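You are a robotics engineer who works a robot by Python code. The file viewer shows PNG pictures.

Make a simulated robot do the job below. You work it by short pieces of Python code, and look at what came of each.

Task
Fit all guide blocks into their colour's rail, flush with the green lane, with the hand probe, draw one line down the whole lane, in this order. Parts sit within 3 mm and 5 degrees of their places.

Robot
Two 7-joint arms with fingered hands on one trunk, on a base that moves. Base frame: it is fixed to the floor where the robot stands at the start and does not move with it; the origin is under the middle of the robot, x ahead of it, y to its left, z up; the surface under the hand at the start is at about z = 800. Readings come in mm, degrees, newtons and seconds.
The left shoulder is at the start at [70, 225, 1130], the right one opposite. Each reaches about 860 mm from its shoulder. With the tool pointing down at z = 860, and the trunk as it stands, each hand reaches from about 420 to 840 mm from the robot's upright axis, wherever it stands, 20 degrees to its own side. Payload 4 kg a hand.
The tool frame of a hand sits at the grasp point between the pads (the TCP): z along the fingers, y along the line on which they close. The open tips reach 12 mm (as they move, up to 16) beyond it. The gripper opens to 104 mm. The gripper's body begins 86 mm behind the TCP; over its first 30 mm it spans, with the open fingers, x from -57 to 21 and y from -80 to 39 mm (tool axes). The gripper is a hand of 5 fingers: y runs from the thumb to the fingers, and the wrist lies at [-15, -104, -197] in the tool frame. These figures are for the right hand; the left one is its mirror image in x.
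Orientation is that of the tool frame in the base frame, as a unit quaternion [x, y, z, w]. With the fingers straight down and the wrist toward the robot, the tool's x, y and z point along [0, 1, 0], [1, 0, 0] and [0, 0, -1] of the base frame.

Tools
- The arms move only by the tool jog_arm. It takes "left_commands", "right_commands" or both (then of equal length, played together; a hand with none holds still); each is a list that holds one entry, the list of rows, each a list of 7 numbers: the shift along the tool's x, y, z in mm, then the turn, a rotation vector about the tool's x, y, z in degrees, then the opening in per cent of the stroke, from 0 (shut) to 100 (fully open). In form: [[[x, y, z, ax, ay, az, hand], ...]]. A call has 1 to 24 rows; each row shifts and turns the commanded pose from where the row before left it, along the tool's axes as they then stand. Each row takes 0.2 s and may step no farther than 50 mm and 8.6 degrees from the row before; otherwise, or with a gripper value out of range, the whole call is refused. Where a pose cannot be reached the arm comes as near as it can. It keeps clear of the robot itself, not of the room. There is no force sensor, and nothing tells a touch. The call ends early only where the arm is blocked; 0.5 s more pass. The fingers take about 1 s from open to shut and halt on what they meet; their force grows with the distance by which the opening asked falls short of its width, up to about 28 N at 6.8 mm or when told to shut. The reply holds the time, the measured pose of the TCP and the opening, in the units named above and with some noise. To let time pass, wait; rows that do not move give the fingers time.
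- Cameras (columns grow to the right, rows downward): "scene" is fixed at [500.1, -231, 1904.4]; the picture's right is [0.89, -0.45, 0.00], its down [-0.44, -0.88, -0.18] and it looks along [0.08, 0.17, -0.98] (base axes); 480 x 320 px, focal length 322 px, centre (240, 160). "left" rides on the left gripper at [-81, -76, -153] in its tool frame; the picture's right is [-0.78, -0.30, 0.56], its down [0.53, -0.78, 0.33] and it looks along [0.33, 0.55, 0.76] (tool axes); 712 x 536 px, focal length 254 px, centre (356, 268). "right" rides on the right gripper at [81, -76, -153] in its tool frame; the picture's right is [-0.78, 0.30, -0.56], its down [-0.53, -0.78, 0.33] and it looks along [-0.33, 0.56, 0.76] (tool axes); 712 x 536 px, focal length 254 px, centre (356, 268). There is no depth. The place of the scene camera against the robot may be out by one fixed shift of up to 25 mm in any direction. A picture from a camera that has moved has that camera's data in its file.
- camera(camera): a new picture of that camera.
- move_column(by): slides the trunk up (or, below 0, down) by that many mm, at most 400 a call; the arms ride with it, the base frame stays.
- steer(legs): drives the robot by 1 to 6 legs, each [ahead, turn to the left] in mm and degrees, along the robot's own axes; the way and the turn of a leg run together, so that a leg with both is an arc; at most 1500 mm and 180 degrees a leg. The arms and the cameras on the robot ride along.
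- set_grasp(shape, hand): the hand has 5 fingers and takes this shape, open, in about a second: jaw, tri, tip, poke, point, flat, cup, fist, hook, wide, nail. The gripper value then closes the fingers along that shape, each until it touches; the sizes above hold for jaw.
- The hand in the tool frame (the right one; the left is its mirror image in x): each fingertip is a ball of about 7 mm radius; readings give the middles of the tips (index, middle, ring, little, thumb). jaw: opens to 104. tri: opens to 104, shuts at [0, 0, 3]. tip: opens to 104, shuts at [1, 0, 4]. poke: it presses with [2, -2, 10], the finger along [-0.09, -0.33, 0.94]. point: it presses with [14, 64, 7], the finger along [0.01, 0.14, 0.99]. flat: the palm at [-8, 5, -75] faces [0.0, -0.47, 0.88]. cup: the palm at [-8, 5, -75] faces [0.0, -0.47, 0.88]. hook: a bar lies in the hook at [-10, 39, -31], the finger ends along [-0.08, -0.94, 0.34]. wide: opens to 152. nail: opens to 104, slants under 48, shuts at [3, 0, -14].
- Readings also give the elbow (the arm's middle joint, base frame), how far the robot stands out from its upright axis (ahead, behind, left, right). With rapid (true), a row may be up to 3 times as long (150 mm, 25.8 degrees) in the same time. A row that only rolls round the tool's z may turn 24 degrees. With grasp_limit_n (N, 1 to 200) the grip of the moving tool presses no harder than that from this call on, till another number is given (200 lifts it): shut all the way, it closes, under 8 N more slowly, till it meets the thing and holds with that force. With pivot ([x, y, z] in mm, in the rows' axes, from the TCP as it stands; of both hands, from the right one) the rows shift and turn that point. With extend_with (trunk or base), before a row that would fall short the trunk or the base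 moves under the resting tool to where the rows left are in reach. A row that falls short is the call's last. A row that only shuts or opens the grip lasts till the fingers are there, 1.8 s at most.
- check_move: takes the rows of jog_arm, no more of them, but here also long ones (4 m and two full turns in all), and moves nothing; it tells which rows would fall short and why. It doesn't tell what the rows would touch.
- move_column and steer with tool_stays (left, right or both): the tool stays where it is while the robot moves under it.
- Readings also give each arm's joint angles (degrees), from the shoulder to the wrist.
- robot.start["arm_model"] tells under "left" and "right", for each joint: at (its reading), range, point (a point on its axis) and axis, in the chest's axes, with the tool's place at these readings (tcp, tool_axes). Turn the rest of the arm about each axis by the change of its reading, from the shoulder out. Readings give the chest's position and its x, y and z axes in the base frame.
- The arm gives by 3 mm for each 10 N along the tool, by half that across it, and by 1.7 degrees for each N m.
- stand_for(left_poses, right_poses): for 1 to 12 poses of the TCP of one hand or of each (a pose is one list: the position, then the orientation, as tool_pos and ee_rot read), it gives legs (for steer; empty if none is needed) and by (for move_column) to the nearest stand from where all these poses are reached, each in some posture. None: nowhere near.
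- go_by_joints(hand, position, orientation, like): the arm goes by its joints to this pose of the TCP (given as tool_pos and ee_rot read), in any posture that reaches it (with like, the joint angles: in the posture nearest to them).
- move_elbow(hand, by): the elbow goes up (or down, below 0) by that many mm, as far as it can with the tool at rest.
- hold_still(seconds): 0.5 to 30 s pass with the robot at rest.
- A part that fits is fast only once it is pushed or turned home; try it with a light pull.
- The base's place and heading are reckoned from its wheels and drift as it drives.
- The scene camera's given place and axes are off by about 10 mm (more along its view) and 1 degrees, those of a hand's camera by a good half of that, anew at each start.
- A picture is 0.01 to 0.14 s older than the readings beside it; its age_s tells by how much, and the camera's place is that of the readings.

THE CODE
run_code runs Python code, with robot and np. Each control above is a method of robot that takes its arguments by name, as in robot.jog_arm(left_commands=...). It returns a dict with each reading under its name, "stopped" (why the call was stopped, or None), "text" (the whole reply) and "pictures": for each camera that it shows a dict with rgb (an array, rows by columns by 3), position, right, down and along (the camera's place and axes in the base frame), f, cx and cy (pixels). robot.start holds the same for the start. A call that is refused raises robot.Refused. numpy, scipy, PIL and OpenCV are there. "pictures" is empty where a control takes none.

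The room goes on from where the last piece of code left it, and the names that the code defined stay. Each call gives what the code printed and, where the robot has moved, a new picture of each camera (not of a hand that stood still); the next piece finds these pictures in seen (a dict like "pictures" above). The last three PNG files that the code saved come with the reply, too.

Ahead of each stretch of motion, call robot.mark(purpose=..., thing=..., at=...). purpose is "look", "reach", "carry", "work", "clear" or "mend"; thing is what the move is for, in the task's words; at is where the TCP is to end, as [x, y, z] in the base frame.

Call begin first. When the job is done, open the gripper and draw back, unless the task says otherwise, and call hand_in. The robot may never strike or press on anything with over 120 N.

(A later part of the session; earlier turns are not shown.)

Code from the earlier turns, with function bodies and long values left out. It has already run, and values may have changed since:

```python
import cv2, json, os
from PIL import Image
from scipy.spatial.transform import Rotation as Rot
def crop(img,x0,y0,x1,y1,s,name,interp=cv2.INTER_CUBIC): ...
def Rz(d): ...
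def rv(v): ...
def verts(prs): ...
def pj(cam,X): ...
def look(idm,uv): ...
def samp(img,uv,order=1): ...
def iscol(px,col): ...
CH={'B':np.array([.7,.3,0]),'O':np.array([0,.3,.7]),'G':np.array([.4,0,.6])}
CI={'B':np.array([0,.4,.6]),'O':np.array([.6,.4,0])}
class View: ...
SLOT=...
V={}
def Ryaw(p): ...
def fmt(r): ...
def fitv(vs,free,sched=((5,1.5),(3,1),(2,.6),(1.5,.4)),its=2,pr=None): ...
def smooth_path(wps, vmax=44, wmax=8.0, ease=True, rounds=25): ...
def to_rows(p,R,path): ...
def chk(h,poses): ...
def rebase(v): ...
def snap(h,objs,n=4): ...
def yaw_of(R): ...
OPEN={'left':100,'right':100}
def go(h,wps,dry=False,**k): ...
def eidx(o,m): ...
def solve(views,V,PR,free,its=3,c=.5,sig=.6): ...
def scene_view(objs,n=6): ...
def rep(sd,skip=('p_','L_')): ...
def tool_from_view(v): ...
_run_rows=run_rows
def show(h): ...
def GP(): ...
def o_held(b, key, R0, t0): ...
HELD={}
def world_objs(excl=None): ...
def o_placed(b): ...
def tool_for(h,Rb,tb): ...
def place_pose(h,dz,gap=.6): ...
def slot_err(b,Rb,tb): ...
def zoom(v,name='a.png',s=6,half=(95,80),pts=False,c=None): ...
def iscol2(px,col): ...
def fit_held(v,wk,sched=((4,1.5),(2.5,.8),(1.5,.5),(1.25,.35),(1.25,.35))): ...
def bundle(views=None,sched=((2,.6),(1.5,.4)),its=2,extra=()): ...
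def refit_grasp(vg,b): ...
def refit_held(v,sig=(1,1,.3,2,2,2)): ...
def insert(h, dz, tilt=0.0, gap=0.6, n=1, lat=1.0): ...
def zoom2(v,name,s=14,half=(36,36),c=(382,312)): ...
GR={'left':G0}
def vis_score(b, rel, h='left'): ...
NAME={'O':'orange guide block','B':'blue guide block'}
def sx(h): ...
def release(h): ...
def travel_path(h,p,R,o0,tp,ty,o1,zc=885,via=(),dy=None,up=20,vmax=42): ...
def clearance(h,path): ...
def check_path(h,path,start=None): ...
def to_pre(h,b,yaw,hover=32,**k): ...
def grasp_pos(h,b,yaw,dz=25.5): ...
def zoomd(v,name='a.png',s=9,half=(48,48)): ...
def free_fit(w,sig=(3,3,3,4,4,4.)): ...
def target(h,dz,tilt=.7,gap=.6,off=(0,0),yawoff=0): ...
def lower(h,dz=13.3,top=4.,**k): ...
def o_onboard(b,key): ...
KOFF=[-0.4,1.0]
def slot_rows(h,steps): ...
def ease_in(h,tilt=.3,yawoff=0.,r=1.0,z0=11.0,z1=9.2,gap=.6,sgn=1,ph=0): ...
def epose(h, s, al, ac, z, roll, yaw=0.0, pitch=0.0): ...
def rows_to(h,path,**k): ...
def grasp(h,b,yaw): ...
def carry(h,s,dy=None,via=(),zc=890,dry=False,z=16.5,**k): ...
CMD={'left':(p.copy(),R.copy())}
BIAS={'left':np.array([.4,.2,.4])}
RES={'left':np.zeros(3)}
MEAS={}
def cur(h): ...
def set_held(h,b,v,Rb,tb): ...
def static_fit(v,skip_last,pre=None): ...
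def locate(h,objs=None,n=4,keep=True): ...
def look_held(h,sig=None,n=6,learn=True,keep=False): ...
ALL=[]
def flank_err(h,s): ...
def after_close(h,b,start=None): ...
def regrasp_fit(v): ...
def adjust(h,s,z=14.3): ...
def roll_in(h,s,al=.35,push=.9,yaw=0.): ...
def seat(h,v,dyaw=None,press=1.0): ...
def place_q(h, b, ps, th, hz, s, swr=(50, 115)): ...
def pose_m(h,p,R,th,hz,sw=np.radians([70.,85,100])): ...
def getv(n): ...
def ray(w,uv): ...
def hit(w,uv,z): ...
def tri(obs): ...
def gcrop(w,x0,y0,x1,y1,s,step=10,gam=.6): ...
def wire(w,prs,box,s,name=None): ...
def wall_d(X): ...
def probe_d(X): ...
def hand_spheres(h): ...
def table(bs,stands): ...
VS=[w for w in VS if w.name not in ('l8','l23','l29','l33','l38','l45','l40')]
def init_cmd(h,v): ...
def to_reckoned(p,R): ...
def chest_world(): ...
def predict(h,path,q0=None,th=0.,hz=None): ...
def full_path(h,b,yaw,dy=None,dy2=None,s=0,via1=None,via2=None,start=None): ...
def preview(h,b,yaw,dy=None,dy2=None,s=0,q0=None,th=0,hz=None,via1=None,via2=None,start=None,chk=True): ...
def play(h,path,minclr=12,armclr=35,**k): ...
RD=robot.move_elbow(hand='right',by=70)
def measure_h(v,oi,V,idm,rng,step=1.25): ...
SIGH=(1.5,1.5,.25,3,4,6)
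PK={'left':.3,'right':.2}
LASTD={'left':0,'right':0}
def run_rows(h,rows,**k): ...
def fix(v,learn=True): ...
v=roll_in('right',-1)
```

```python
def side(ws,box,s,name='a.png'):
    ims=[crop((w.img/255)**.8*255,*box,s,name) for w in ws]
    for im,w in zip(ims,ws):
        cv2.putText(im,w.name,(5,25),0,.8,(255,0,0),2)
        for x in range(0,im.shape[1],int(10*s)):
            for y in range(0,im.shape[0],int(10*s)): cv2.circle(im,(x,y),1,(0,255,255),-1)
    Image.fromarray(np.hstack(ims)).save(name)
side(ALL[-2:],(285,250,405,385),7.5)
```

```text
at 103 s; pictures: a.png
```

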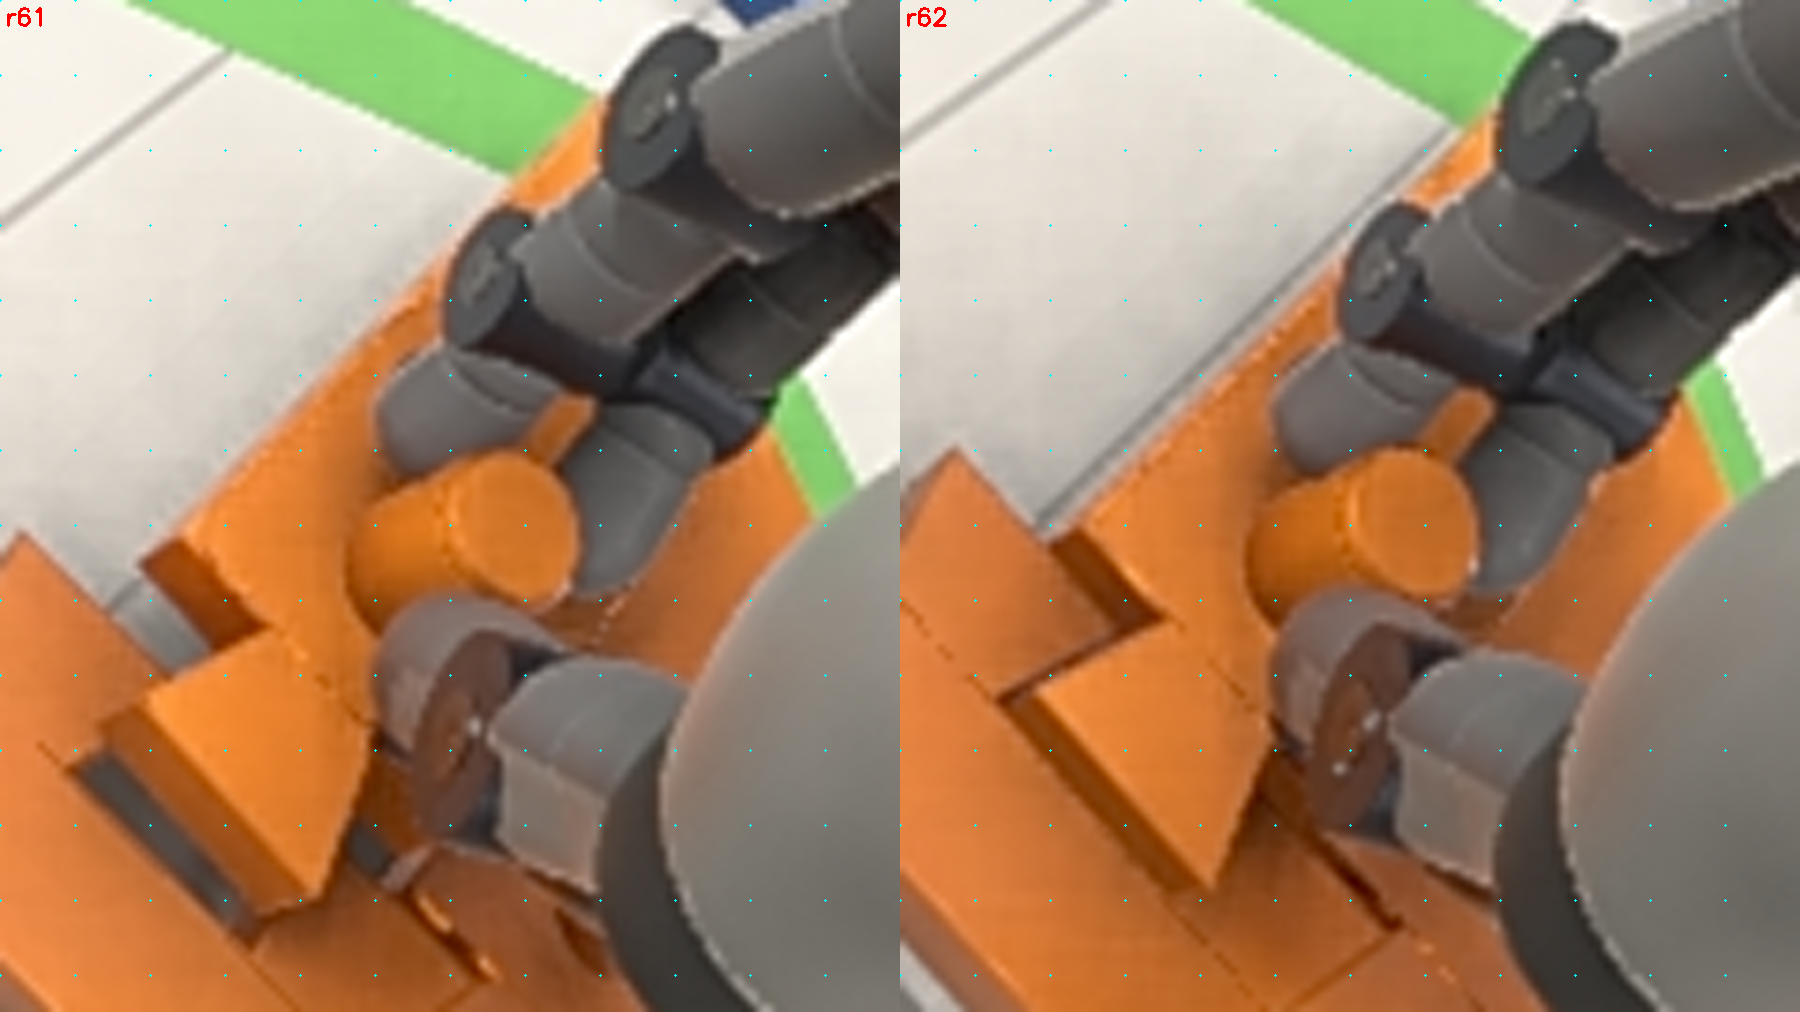

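```python
_mh=measure_h; INSIDE=[False]
def measure_h(v,oi,V,idm,rng,step=1.25):
    m=_mh(v,oi,V,idm,rng,step)
    if INSIDE[0]:
        k=((m['I']>=8)&(m['J']>=8))|(m['K']==0); m={a:b[k] for a,b in m.items()}
    return m
def look_in(h):
    INSIDE[0]=True
    try: return look_held(h,learn=False)
    finally: INSIDE[0]=False
def held_from(w):
    p,R=tool_from_view(w); _,Rb,tb=w.objs[-1].fn(V); HELD[w.cn]=(w.objs[-1].name,R.T@Rb,(tb-p)@R)
def look_in(h):
    # inside the slot: start from the last clean pose in the grip, top edges only
    b,Rr,tr=HELD[h]; objs=world_objs(); v=snap(h,objs,6); V['w0']=np.zeros(6); v.objs=objs+[None]
    def pre():
        p,R=tool_from_view(v); v.objs[-1]=o_held(b,'w0',R@Rr,p+R@tr)
    r=static_fit(v,True,pre); print(v.name,r,V['v_'+v.name],fix(v,False)); INSIDE[0]=True
    try: v.err=refit_held(v,(1.5,1.5,.4,2,2,4))
    finally: INSIDE[0]=False
    ALL.append(v); return v
def roll_in(h,s,al=.35,push=.9,yaw=0.):
    robot.mark(purpose="work",thing=NAME[HELD[h][0][0]],at=place_pose(h,0)[0].tolist())
    path=[epose(h,s,al,-1.3,13,7,yaw),epose(h,s,al,-1.3,10.2,7,yaw),epose(h,s,al,-.1,10.1,7,yaw),epose(h,s,al,push,9.8,7,yaw),
          epose(h,s,al,push,8.2,5,yaw),epose(h,s,al*.6,push*.6,7.,2.5,yaw),epose(h,s,.1,.15,5.5,0,yaw)]
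    rows_to(h,path); return look_in(h)
def seat(h,v,dyaw=None,press=1.2):
    e,w=v.err; dy=-np.clip(w[2],-1,1)*.7 if dyaw is None else dyaw; d=e[2]+press-np.clip(v.dr[2],-1,1)*.5
    slot_rows(h,[(0,0,-d*.4,dy),(0,0,-d*.35),(0,0,-d*.25)]); return look_in(h)
held_from(ALL[-2]); v=look_in('right')
if v.err[0][2]<9.5 and v.err[1][1]<3: v=seat('right',v); zoomd(v)
```

```text
r63 (1044, np.float64(0.17)) [ 0.49  0.48 -0.41 -0.09  0.08  0.03] off [-0.71 -1.34  2.38] [ 0.03 -0.19  0.2 ]
   held 102 0.19 moved in hand [ 0.29  0.66 -0.13 -0.11 -1.09 -0.13] sd [0.21 0.25 0.37 0.76 1.34 0.21]
   vs slot: along 0.06 across -0.89 up 7.91 | roll -0.26 pitch -1.25 yaw 0.07
t 103.4 right pos [329.7 257.5 837.1] yaw 29.3 gap 9.3 q [72, 15, -113, 117, 24, -95, 122] elb [ 477.    1. 1113.] chest z 1220.9
r64 (1057, np.float64(0.17)) [-0.2  -0.22 -0.18 -0.03  0.06 -0.  ] off [-0.65 -0.1   2.41] [ 0.12 -0.17  0.3 ]
   held 49 0.15 moved in hand [ 0.27  0.52  0.02  0.44  0.16 -0.06] sd [1.38 0.63 0.4  1.82 1.99 0.24]
   vs slot: along 0.59 across 1.03 up -0.61 | roll 0.29 pitch -1.15 yaw 0.06
at 103 s; pictures: scene, right, a.png
```

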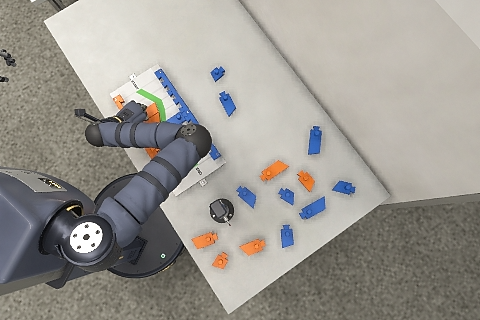

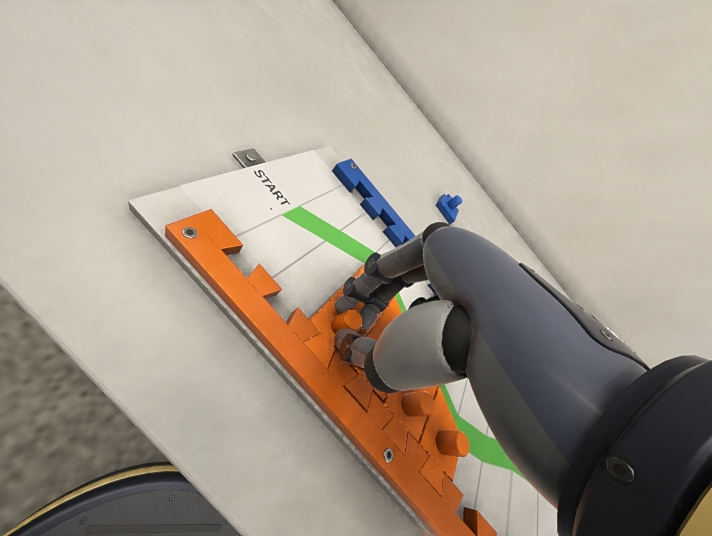

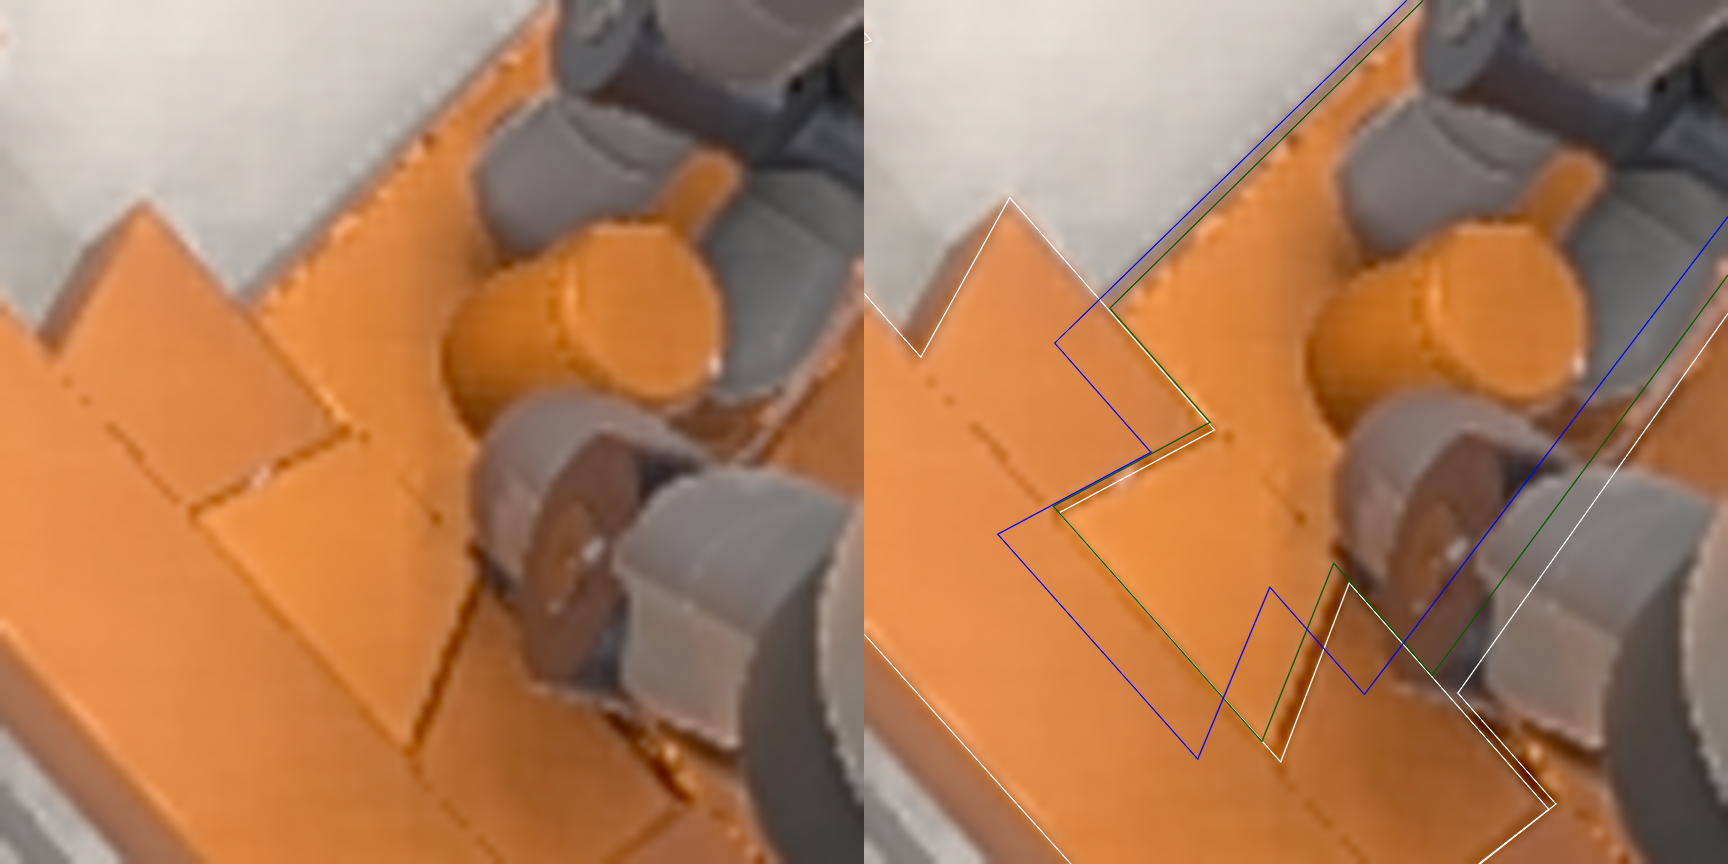

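```python
import inspect
table(['O5','B5','B2','B7','B9','B6','B4','B3','B8'],[(38,90)])
for yaw in (40,55,70,85,100):
    F,_=preview('right','O5',yaw,s=-1)
print({b:V['p_'+b].round(1).tolist() for b in SLOT})
```

```text
heading 38 hz 90    pick yaw -180..170
         |        |        |        |        
O5     0 4320...1221...0123445677777789988765 ----xxxxx-------+++++++++++++++++---
B5    48 .............1344320................ ++++++++++-------xxxxx-------+++++++
B2    -7 ...............34566788888753....... ++++++++++++++++-------xxxxx-------+
B7  -113 1...0123566531........01234556654332 xxx-------++++++++++++++++-------xxx
B9  -105 4444310..11............1113456788654 xx-------++++++++++++++++-------xxxx
B6  -174 ....245567899999887765433210........ ---xxxxxx-------++++++++++++++++----
B4   -47 ..............1...02330............. ---+++++++++++++++++-------xxxxx----
B3   -82 ..........355443320..012444433332... -------++++++++++++++++-------xxxxxx
B8   -59 0...1234655443210..01343332223344432 ----+++++++++++++++++-------xxxxx---
O5 pick 40 place 40 rel 32 rows 16 18 hand clr (51, 245) (61, 245) arm clr 74.0 85.0  every row is in reach
     q pick [ 107.   93. -143.  102.   60.  -20.   28.] place [  79.   14. -115.  114.   26.  -80.  118.] elbow [ 482.   19. 1149.] min margin [59. 33.  4.  9. 98. 19. 50.]
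O5 pick 55 place 55 rel 47 rows 16 18 hand clr (47, 240) (58, 240) arm clr 80.0 74.0  every row is in reach
     q pick [  93.   91. -130.   96.  104.  -18.  -26.] place [ 59.  24. -94. 116.  16. -76.  85.] elbow [ 474.  -56. 1058.] min margin [75. 38. 17.  9. 60. 19. 50.]
O5 pick 70 place 70 rel 62 rows 16 18 hand clr (52, 238) (62, 238) arm clr 81.0 95.0  every row is in reach
     q pick [  82.   88. -118.   90.  132.  -27.  -64.] place [  76.   24. -112.  116.   20.  -58.   88.] elbow [ 503.  -39. 1139.] min margin [54. 38.  4. 10. 32. 19. 50.]
O5 pick 85 place 85 rel 77 rows 16 18 hand clr (67, 239) (75, 239) arm clr 86.0 107.0  every row is in reach
     q pick [ 102.   83. -141.   82.  148.  -37.  -88.] place [  75.   28. -109.  114.   24.  -46.   69.] elbow [ 508.  -62. 1135.] min margin [43. 38. -5. 10. 16. 19. 50.]
O5 pick 100 place 100 rel 92 rows 16 18 hand clr (70, 232) (76, 232) arm clr 90.0 122.0  every row is in reach
     q pick [  99.   78. -141.   75.  155.  -48. -104.] place [  77.   30. -110.  111.   35.  -34.   48.] elbow [ 512.  -67. 1147.] min margin [44. 38. -4. 11.  9. 19. 50.]
{'B9': [537.3, -135.1, -66.8], 'B7': [663.9, -205.8, -58.4], 'B2': [665.9, 300.4, -164.5], 'B5': [877.8, -297.4, 139.3], 'B1': [711.7, 419.5, 147.2], 'B6': [694.3, -301.8, 2.2], 'B4': [873.9, -60.8, -124.4], 'B3': [635.5, 206.2, -89.9], 'B8': [616.6, -318.7, -112.5], 'O7': [515.8, -324.5, 174.9], 'O5': [633.1, -126.4, 8.2], 'O3': [804.8, 38.1, 28.3], 'O1': [535.9, 317.6, 71.5], 'O4': [635.4, 44.8, -40.3], 'O2': [769.2, 137.9, 154.1], 'O9': [384.3, -306.8, -147.0], 'O6': [752.0, -181.3, -76.6], 'O8': [382.2, -233.9, 172.2]}
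at 103 s; pictures: scene
```

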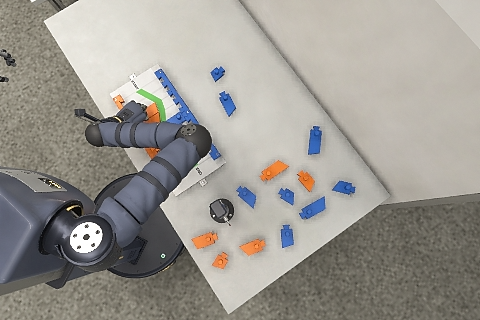

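```python
v=to_pre('right','O5',55); zoom(v,'a.png',4,(140,110),True)
```

```text
15 rows, clearance probe/wall (66, 240) arm 79 forecast q [ 51.  94. -84.  99. 103. -22. -23.]
t 108.3 right pos [ 646.9 -132.4  860.4] yaw 54.5 gap 32.1 q [87, 94, -117, 99, 100, -24, -22] elb [ 388. -401. 1211.] chest z 1221.2
r65 (1149, np.float64(0.17)) [-0.88  0.72 -1.34 -0.02 -0.    0.01] off [ 0.73 -0.84 -0.41] [ 0.1  -0.35 -0.  ]
block moved [-0.04  0.08 -0.17] {}
at 108 s; pictures: scene, right, a.png
```

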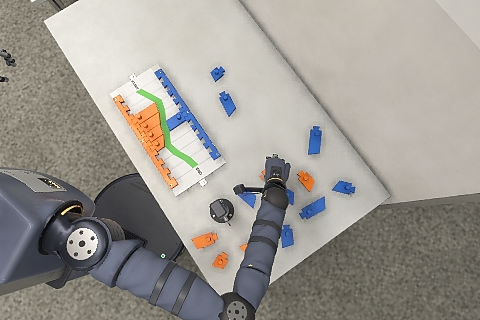

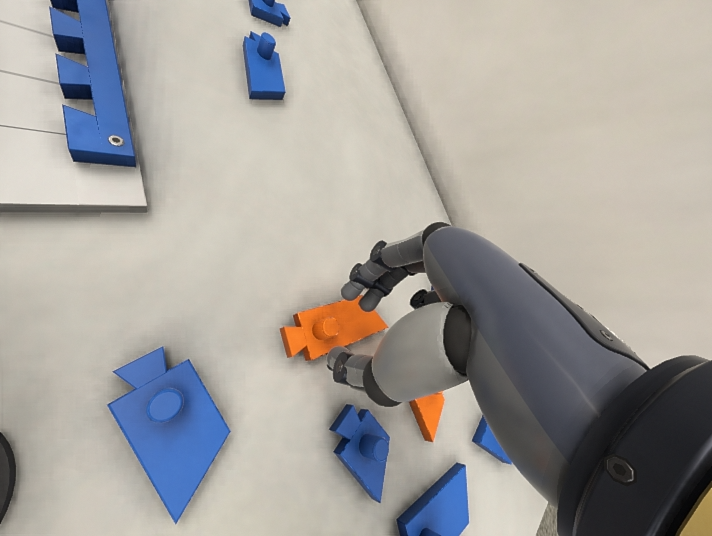

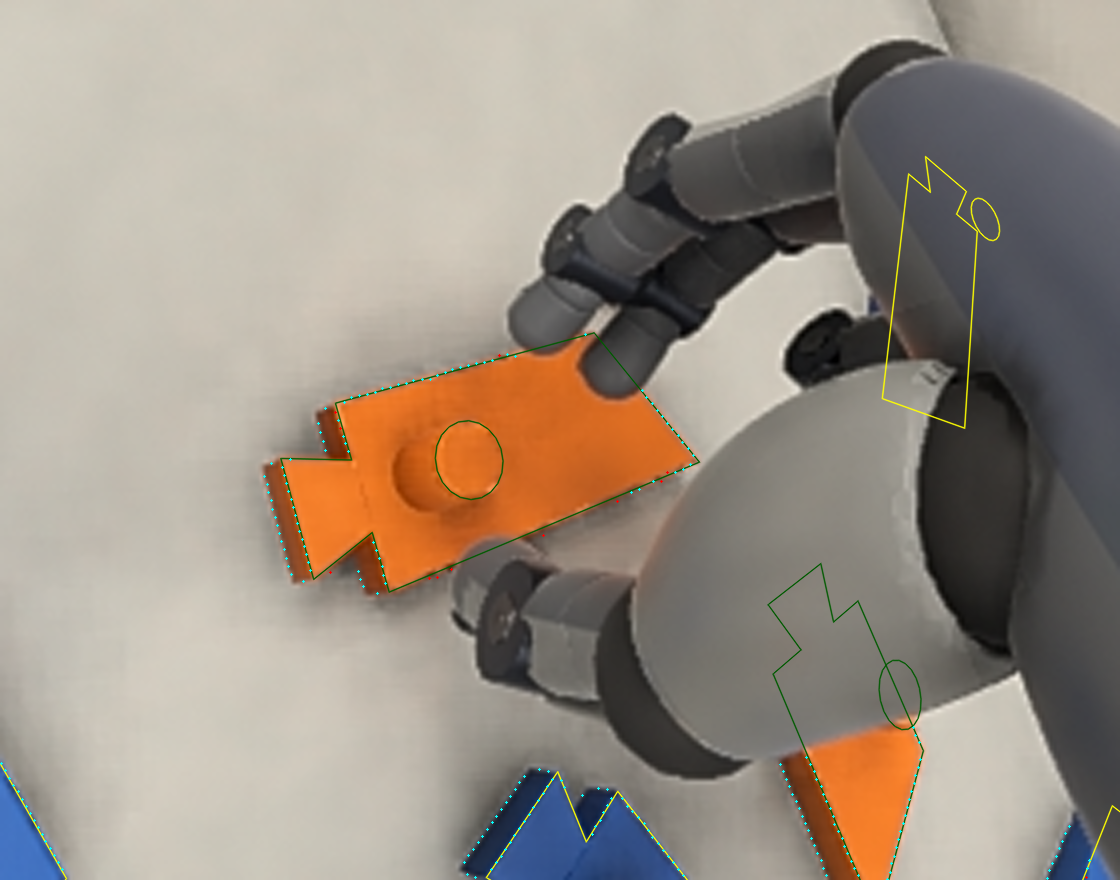

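```python
vg=grasp('right','O5',55); zoom(vg,'a.png',7,(80,80),True)
```

```text
t 110.4 right pos [ 644.  -131.2  828.1] yaw 54.5 gap 12.0 q [84, 91, -120, 97, 104, -18, -25] elb [ 407. -390. 1209.] chest z 1221.2
   tips [8.6, 11.0, 2.3] [-10.0, 13.0, 3.2] [-0.1, -7.3, 0.7]
   fit 142 0.18 knob in tool [-1.83  2.89  6.64] sd z 0.03
r67 (963, np.float64(0.18)) [-0.82  0.26  1.16 -0.02 -0.01 -0.05] off [-2.09 -0.1   1.79] [ 0.13 -0.26 -0.02] shifted by [ 0.85  0.23 -0.18]
at 110 s; pictures: scene, right, a.png
```

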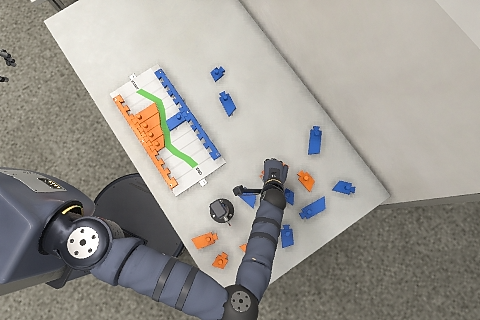

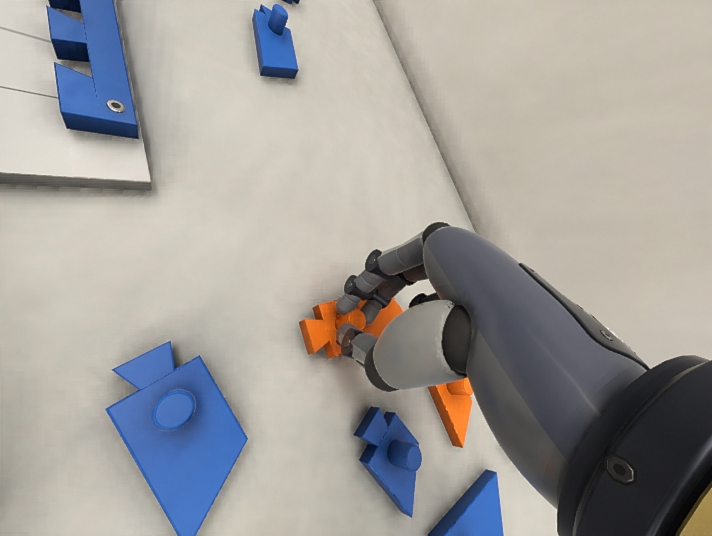

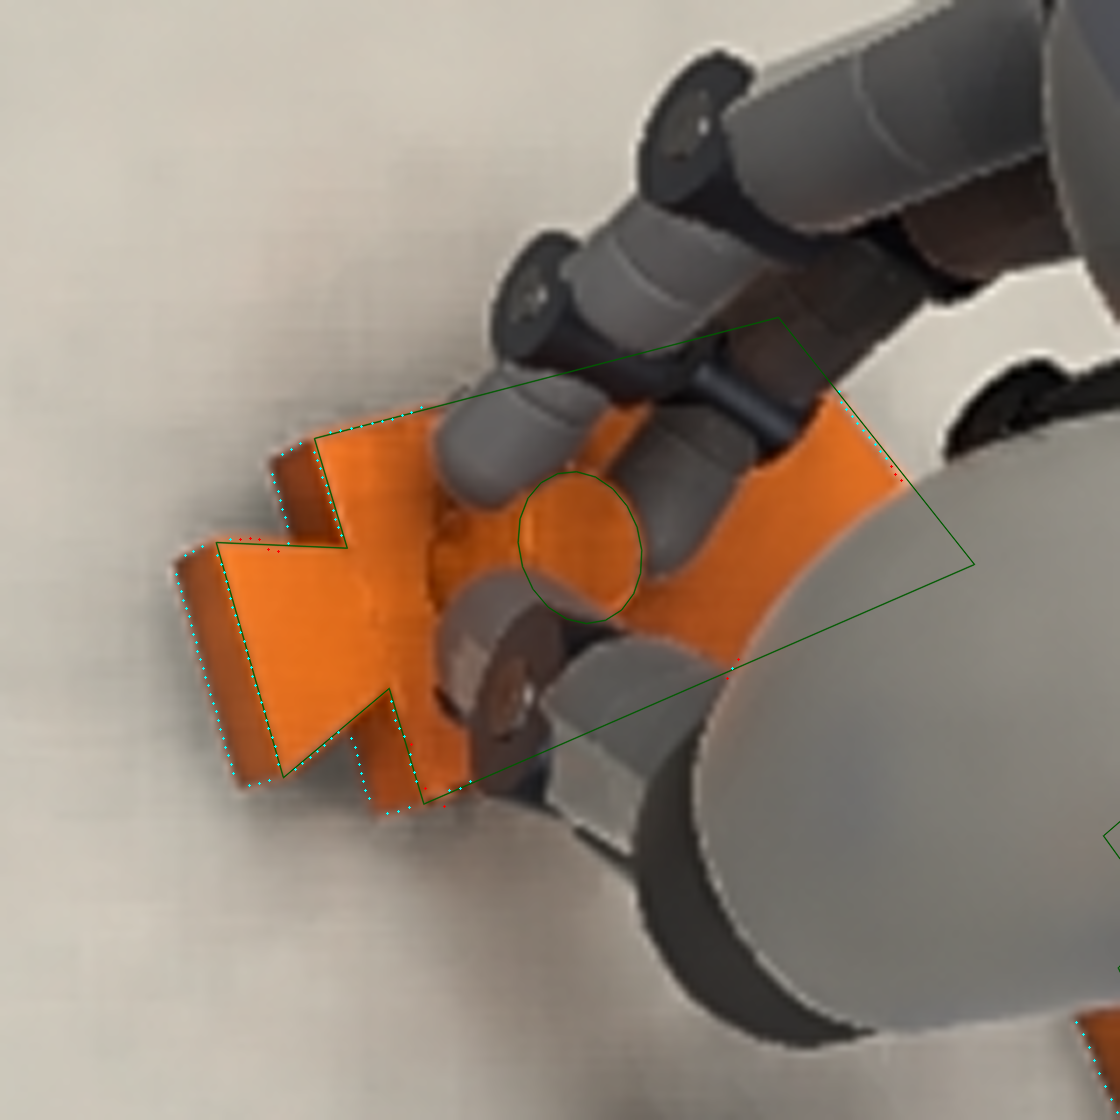

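```python
print(KOFF)
rs=[robot.camera(camera='right') for i in range(6)]
for r in rs: print(r.get('right_fingertips'),r.get('right_finger_gap'),r.get('right_tool_pos'))
```

```text
[-0.4, 1.0]
None None None
None None None
None None None
None None None
None None None
None None None
at 110 s; pictures: none, as the robot has not moved
```

```python
from PIL import Image, ImageDraw
print([w.name for w in VS[-10:]],[w.name for w in ALL[-6:]]); print(vars(vg).keys())
def crop(w,c=(354,322),half=45,s=8):
    im=np.clip(w.img,0,255).astype(np.uint8) if hasattr(w,'img') else None
    return Image.fromarray(im[c[1]-half:c[1]+half,c[0]-half:c[0]+half]).resize((2*half*s,2*half*s),Image.BICUBIC)
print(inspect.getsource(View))
```

```text
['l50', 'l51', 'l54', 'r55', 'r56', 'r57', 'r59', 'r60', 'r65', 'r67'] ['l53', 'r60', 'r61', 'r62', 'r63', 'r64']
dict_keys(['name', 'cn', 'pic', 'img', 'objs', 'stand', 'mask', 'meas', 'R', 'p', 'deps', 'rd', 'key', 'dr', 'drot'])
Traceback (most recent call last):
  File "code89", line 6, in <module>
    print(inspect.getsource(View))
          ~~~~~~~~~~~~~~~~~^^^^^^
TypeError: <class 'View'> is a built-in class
at 110 s; pictures: none, as the robot has not moved
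```

```python
a=crop(getv('r59')); b_=crop(getv('r67')); im=Image.new('RGB',(1440,720)); im.paste(a,(0,0)); im.paste(b_,(720,0)); d=ImageDraw.Draw(im)
for k,(w,tips) in enumerate([(getv('r59'),[[9.2, 11.2, 4.2], [-9.3, 8.7, 2.5],[0.0, -11.3, 2.5]]),(getv('r67'),[[8.6, 11.0, 2.3],[-10.0, 13.0, 3.2],[-0.1, -7.3, 0.7]])]):
    p,R=tool_from_view(w); c=w.cam(V)
    try: tips=[w.rd['right_fingertips'][i] for i in (0,1,4)]; print(tips)
    except Exception as e: print(e)
    for t in tips:
        X=p+R@np.array(t); uv=pj(c,X); r=254*7/np.linalg.norm(np.array(t)-[81,-76,-153])*8
        x=(uv[0]-309+.5)*8+720*k; y=(uv[1]-277+.5)*8; d.ellipse([x-r,y-r,x+r,y+r],outline=(0,255,255))
im.save('a.png')
```

```text
[[8.9, 11.8, 4.1], [-9.3, 8.7, 2.5], [-0.1, -12.0, 1.2]]
[[8.6, 11.0, 2.3], [-10.0, 13.0, 3.2], [-0.1, -7.3, 0.7]]
at 110 s; pictures: a.png
```

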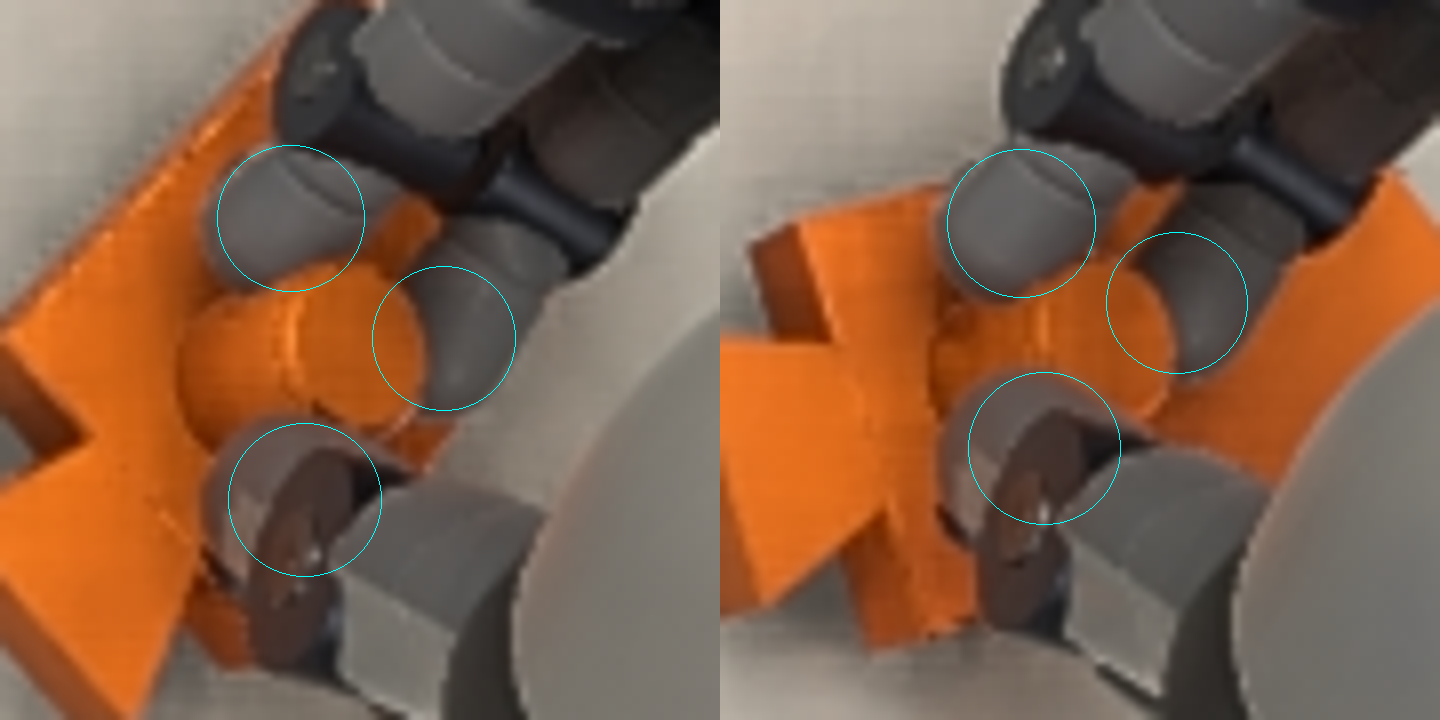

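```python
v=carry('right',-1,z=17.5); zoomd(v)
```

```text
Traceback (most recent call last):
  File "code91", line 1, in <module>
    v=carry('right',-1,z=17.5); zoomd(v)
  File "code57", line 25, in carry
    robot.mark(purpose="carry",thing=NAME[HELD[h][0][0]],at=place_pose(h,0)[0].tolist()); play(h,path,**k)
                                                                                          ~~~~^^^^^^^^^^^^
  File "code75", line 4, in play
    if 'every row' not in t or min(c)<minclr or ac<armclr: raise Exception('not played: %d rows, %s, clearance %s arm %.0f'%(len(path),t,c,ac))
                                                           ^^^^^^^^^^^^^^^^^^^^^^^^^^^^^^^^^^^^^^^^^^^^^^^^^^^^^^^^^^^^^^^^^^^^^^^^^^^^^^^^^^^^
Exception: not played: 17 rows, every row is in reach, clearance (58, 240) arm 30
at 110 s; pictures: scene
```

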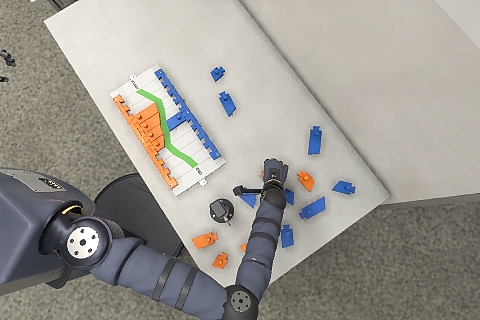

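```python
def carry_path(h,s,dy=None,via=(),zc=890,z=16.5):
    p,R=cur(h); o=OPEN[h]; tp,tR,_=epose(h,s,.35,-1.3,z+4,7); yl=yaw_of(place_pose(h,0)[1])
    path=travel_path(h,p,R,o,tp,yl,o,zc=zc,via=via,dy=dy,up=22,vmax=40)
    E=Rot.from_matrix(tR@path[-1][1].T).as_rotvec(); n=len(path)
    return [(q,Rot.from_rotvec(E*np.clip((i-1)/(n-3),0,1)).as_matrix()@Q,o) for i,(q,Q,_) in enumerate(path)]+[(tp-[0,0,4],tR,o)]
P=carry_path('right',-1,z=17.5); F=predict('right',P)
np.set_printoptions(linewidth=200,suppress=True)
print(np.c_[np.array([w[0] for w in P]),F].round(0))
print([ (j['range']) for j in robot.start['arm_model']['right']['joints']] if 'joints' in robot.start['arm_model']['right'] else robot.start['arm_model']['right'])
print(robot.check_move(right_commands=[to_rows(*cur('right'),P)])['text'])
```

```text
[[ 648. -125.  847.   82.   93. -115.   98.  101.  -22.  -23.  403. -390. 1213.  105.]
 [ 637. -111.  880.   87.   96. -114.  104.   92.  -28.  -13.  390. -400. 1214.  115.]
 [ 614.  -81.  890.   89.   96. -114.  111.   80.  -29.    1.  391. -399. 1213.  107.]
 [ 590.  -50.  890.   86.   94. -112.  116.   68.  -29.   16.  401. -392. 1214.   95.]
 [ 565.  -18.  890.   56.   91.  -84.  121.   56.  -31.   31.  415. -380. 1214.   85.]
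 [ 541.   13.  890.   52.   87.  -80.  125.   46.  -35.   42.  427. -368. 1200.   84.]
 [ 517.   45.  890.   50.   82.  -77.  128.   39.  -41.   50.  441. -351. 1182.   89.]
 [ 492.   76.  890.   48.   76.  -76.  131.   34.  -48.   56.  454. -330. 1159.   92.]
 [ 468.  107.  890.   49.   69.  -76.  132.   30.  -55.   61.  467. -301. 1136.   91.]
 [ 444.  139.  890.   50.   62.  -77.  133.   27.  -61.   64.  478. -268. 1114.   85.]
 [ 419.  170.  890.   51.   54.  -78.  132.   24.  -68.   68.  485. -230. 1092.   75.]
 [ 395.  202.  890.   51.   46.  -79.  130.   22.  -73.   70.  486. -190. 1071.   59.]
 [ 371.  233.  890.   51.   39.  -80.  128.   20.  -78.   72.  482. -148. 1055.   44.]
 [ 346.  265.  889.   51.   31.  -80.  125.   18.  -81.   73.  472. -108. 1040.   32.]
 [ 324.  293.  876.   50.   25.  -82.  120.   14.  -82.   74.  457.  -77. 1025.   35.]
 [ 321.  298.  861.   48.   24.  -83.  117.   12.  -80.   74.  450.  -75. 1017.   32.]
 [ 321.  298.  857.   48.   24.  -83.  117.   12.  -80.   74.  450.  -76. 1016.   30.]]
{'at': [-13.8, 127.49, 19.14, 112.86, 100.5, -47.72, 41.57], 'range': [[-66.0, 170.0], [-23.0, 147.0], [-147.0, 147.0], [2.0, 144.0], [-164.0, 164.0], [-115.0, 115.0], [-172.0, 172.0]], 'point': [[69.8, -154.9, 0.1], [69.8, -224.9, 0.1], [84.2, -303.5, 58.6], [137.3, -482.7, 195.7], [231.5, -447.0, 186.6], [409.9, -343.3, 143.5], [443.0, -343.2, 99.5]], 'axis': [[0.0, -1.0, 0.0001], [-0.9712, 0.0, 0.2384], [0.1451, -0.7934, 0.5912], [-0.1397, 0.5751, 0.8061], [0.8462, 0.4921, -0.2044], [0.5311, -0.7474, 0.3991], [0.6016, 0.0009, -0.7988]], 'slides': [False, False, False, False, False, False, False], 'tcp': [514.2, -328.1, -53.8], 'tool_axes': [[-0.0013, 1.0, 0.0001], [1.0, 0.0013, -0.0003], [-0.0003, 0.0001, -1.0]]}
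every row is in reach
right fingertips at the last pose, as now bent (base frame): [[319.0, 310.0, 859.0], [336.0, 301.0, 857.0], [337.0, 268.0, 918.0], [346.0, 260.0, 922.0], [315.0, 289.0, 858.0]]
at 110 s; pictures: scene
```

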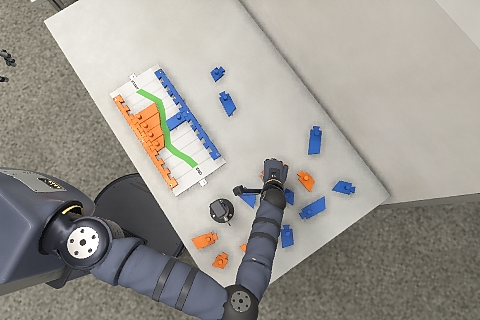

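```python
AM=robot.start['arm_model']
def fkj(h,q):
    m=AM[h]; Rr=np.eye(3); t=np.zeros(3); ax=[];pt=[]
    for i in range(7):
        a=Rr@np.array(m['axis'][i]); c=Rr@np.array(m['point'][i])+t; ax.append(a); pt.append(c)
        Q=Rot.from_rotvec(a*np.radians(q[i]-m['at'][i])).as_matrix(); Rr=Q@Rr; t=Q@(t-c)+c
    p=Rr@np.array(m['tcp'])+t; R=Rr@np.array(m['tool_axes']).T; ax=np.array(ax); pt=np.array(pt)
    return p,R,np.vstack([np.cross(ax,p-pt).T,ax.T]),pt
predict_old=predict
def predict(h,path,q0=None,th=0.,hz=None):
    q=np.array(RD[h+'_joint angles'] if q0 is None else q0,float); ch,Rb=chest_world(); out=[]
    if hz is not None: ch=np.array([0,0,1130.+hz]); Rb=Rz(th)
    S=Rb@[70,225*sx(h),0]+ch; ts=np.linspace(0,1,14)[:,None]; rng=np.array(AM[h]['range'])
    for p,R,o in path:
        pc,Rc=(p-ch)@Rb,Rb.T@R
        for it in range(60):
            p1,R1,J,pt=fkj(h,q); e=np.r_[pc-p1,Rot.from_matrix(Rc@R1.T).as_rotvec()*200]; J=J*np.r_[1,1,1,200,200,200][:,None]
            n=np.linalg.norm(e)
            if n<.3: break
            e=e*min(1,10/n); w=np.ones(7)
            for k in range(4):
                Jw=J*w; dq=np.degrees(w*(Jw.T@np.linalg.solve(Jw@Jw.T+4*np.eye(6),e)))
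                bad=((q+dq>rng[:,1]-2)&(dq>0))|((q+dq<rng[:,0]+2)&(dq<0)); bad&=w>0
                if not bad.any(): break
                w[bad]=0
            q=q+dq
        if n>3: out.append(np.full(11,np.nan)); continue
        e=Rb@pt[3]+ch; w=Rb@pt[5]+ch
        X=np.vstack([S+(e-S)*ts,e+(w-e)*ts]); out.append(np.r_[q,e,probe_d(X).min()-52])
    return np.array(out)
# test on the last travel
p0=np.array([330,261,837.]); Pt=travel_path('right',p0,Ryaw(29.7),20,grasp_pos('right','O5',55)+[0,0,32],55,32)
print(predict('right',Pt,q0=[71.8,14.8,-112.7,116.6,23.5,-95,122.4])[-1].round(0),'real [87, 94, -117, 99, 100, -24, -22] elb [388 -401 1211]')
F=predict('right',P); print(np.c_[np.array([w[0] for w in P]),F].round(0))
```

```text
[  94.   95. -123.   99.   99.  -25.  -21.  395. -396. 1210.  111.] real [87, 94, -117, 99, 100, -24, -22] elb [388 -401 1211]
[[ 648. -125.  847.   85.   93. -118.   98.  101.  -22.  -23.  402. -390. 1212.  105.]
 [ 637. -111.  880.   88.   96. -114.  104.   92.  -28.  -13.  390. -400. 1214.  115.]
 [ 614.  -81.  890.   88.   96. -113.  111.   80.  -29.    1.  391. -399. 1214.  107.]
 [ 590.  -50.  890.   87.   94. -114.  116.   68.  -29.   16.  400. -392. 1214.   95.]
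 [ 565.  -18.  890.   87.   91. -115.  121.   56.  -31.   31.  413. -381. 1212.   85.]
 [ 541.   13.  890.   87.   87. -115.  125.   45.  -34.   45.  431. -365. 1211.   84.]
 [ 517.   45.  890.   85.   81. -115.  128.   36.  -38.   57.  451. -343. 1207.   91.]
 [ 492.   76.  890.   83.   75. -114.  131.   30.  -43.   66.  471. -315. 1201.  101.]
 [ 468.  107.  890.   81.   68. -112.  132.   26.  -49.   74.  490. -281. 1193.  111.]
 [ 444.  139.  890.   79.   61. -110.  133.   24.  -55.   80.  505. -243. 1182.  119.]
 [ 419.  170.  890.   78.   53. -109.  132.   23.  -61.   85.  516. -201. 1170.  125.]
 [ 395.  202.  890.   77.   46. -107.  131.   22.  -66.   89.  520. -157. 1159.  129.]
 [ 371.  233.  890.   75.   38. -106.  128.   23.  -70.   91.  518. -114. 1148.  135.]
 [ 346.  265.  889.   74.   30. -105.  125.   23.  -74.   93.  511.  -72. 1137.  140.]
 [ 324.  293.  876.   72.   24. -104.  120.   21.  -75.   95.  497.  -38. 1122.  140.]
 [ 321.  298.  861.   71.   22. -105.  118.   20.  -74.   96.  492.  -32. 1113.  134.]
 [ 321.  298.  857.   70.   22. -106.  117.   19.  -74.   96.  492.  -33. 1111.  132.]]
at 110 s; pictures: none, as the robot has not moved
```

```python
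v=carry('right',-1,z=17.5); zoomd(v)
```

```text
17 rows, clearance probe/wall (58, 240) arm 84 forecast q [  70.   22. -106.  117.   19.  -74.   96.]
t 114.3 right pos [321.6 294.6 859. ] yaw 54.3 gap 10.3 q [73, 22, -108, 118, 20, -74, 98] elb [ 492.  -31. 1120.] chest z 1219.9
r68 (765, np.float64(0.24)) [-0.69  1.19 -0.21 -0.09 -0.03 -0.08] off [-0.46  0.79  1.68] [-0.26 -0.07 -0.21]
   held 125 0.21 moved in hand [-1.01 -0.28 -0.13 -2.38  2.76 -0.39] sd [0.13 0.14 0.24 0.66 0.22 0.31]
   vs slot: along -2.06 across 1.27 up 20.98 | roll 4.76 pitch 2.99 yaw -0.77
   low flank: along -2.20 toward low side -1.38 height 20.55
at 114 s; pictures: scene, right, a.png
```

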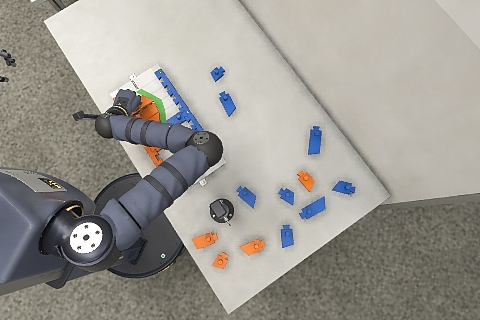

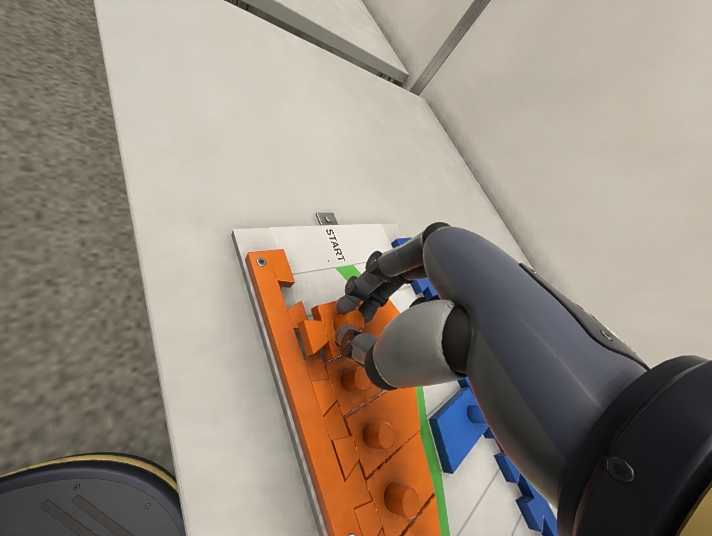

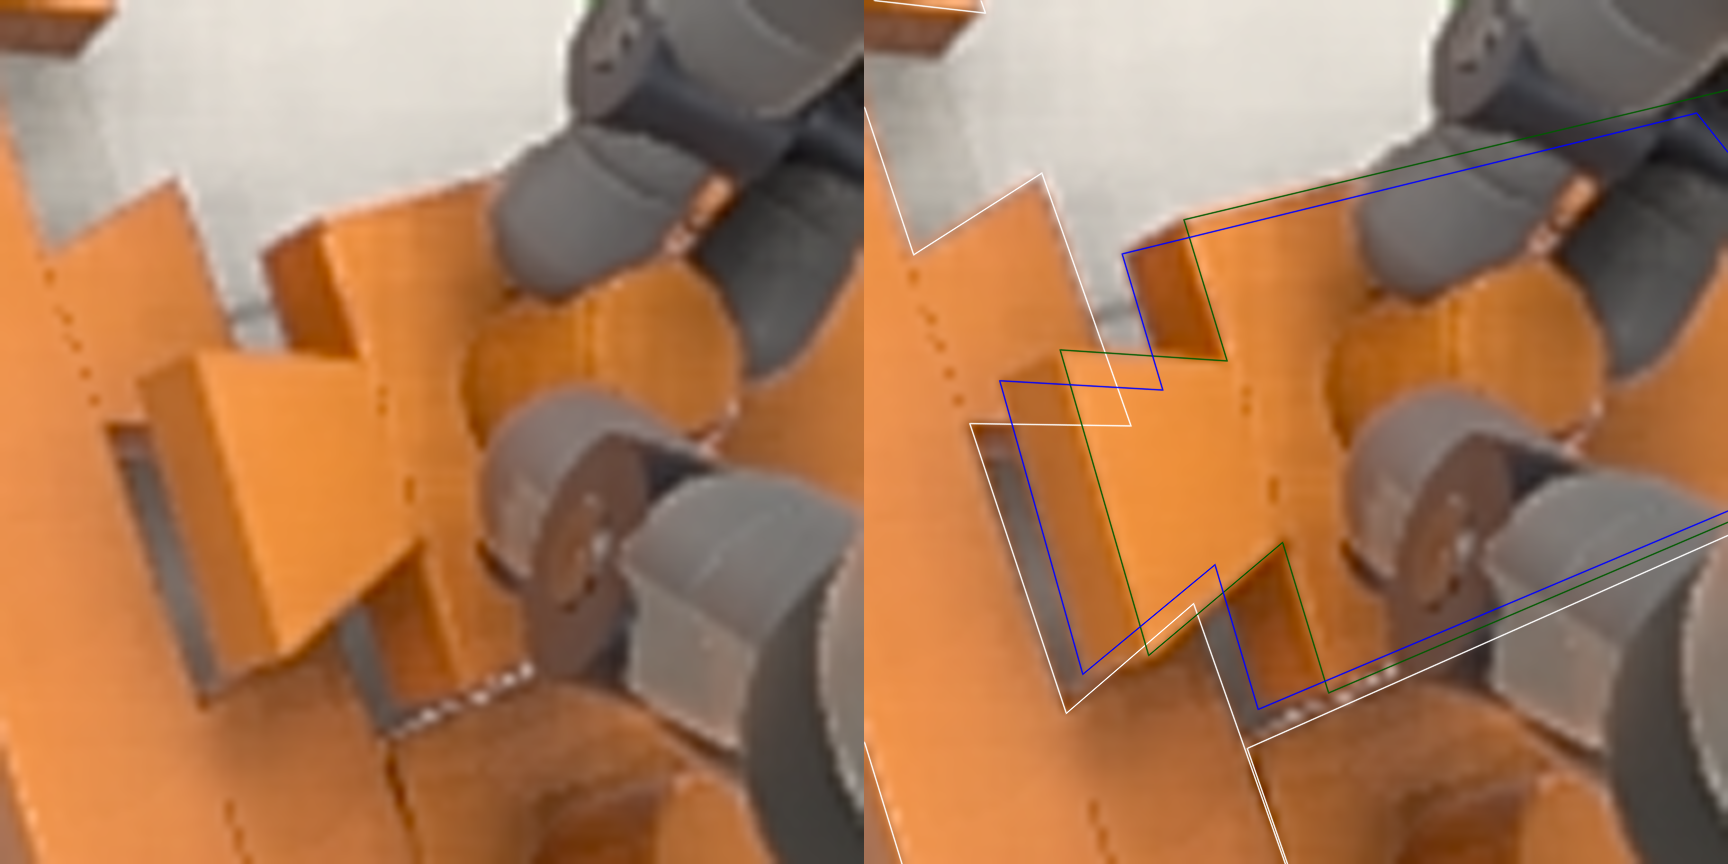

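```python
v=adjust('right',-1,z=15); zoomd(v)
```

```text
t 115.2 right pos [321.  294.7 855.2] yaw 54.9 gap 10.2 q [71, 21, -109, 118, 14, -75, 99] elb [ 488.  -32. 1114.] chest z 1219.9
r69 (769, np.float64(0.2)) [-0.41  0.87  0.7  -0.04 -0.05 -0.02] off [-1.29  0.54  1.51] [-0.12  0.   -0.06]
   held 139 0.21 moved in hand [-0.24  0.12 -0.2  -2.11  2.39  1.82] sd [0.14 0.15 0.23 0.64 0.2  0.31]
   vs slot: along -1.04 across 1.74 up 17.51 | roll 7.16 pitch -0.17 yaw 1.41
   low flank: along -0.80 toward low side -1.65 height 16.28
at 115 s; pictures: scene, right, a.png
```

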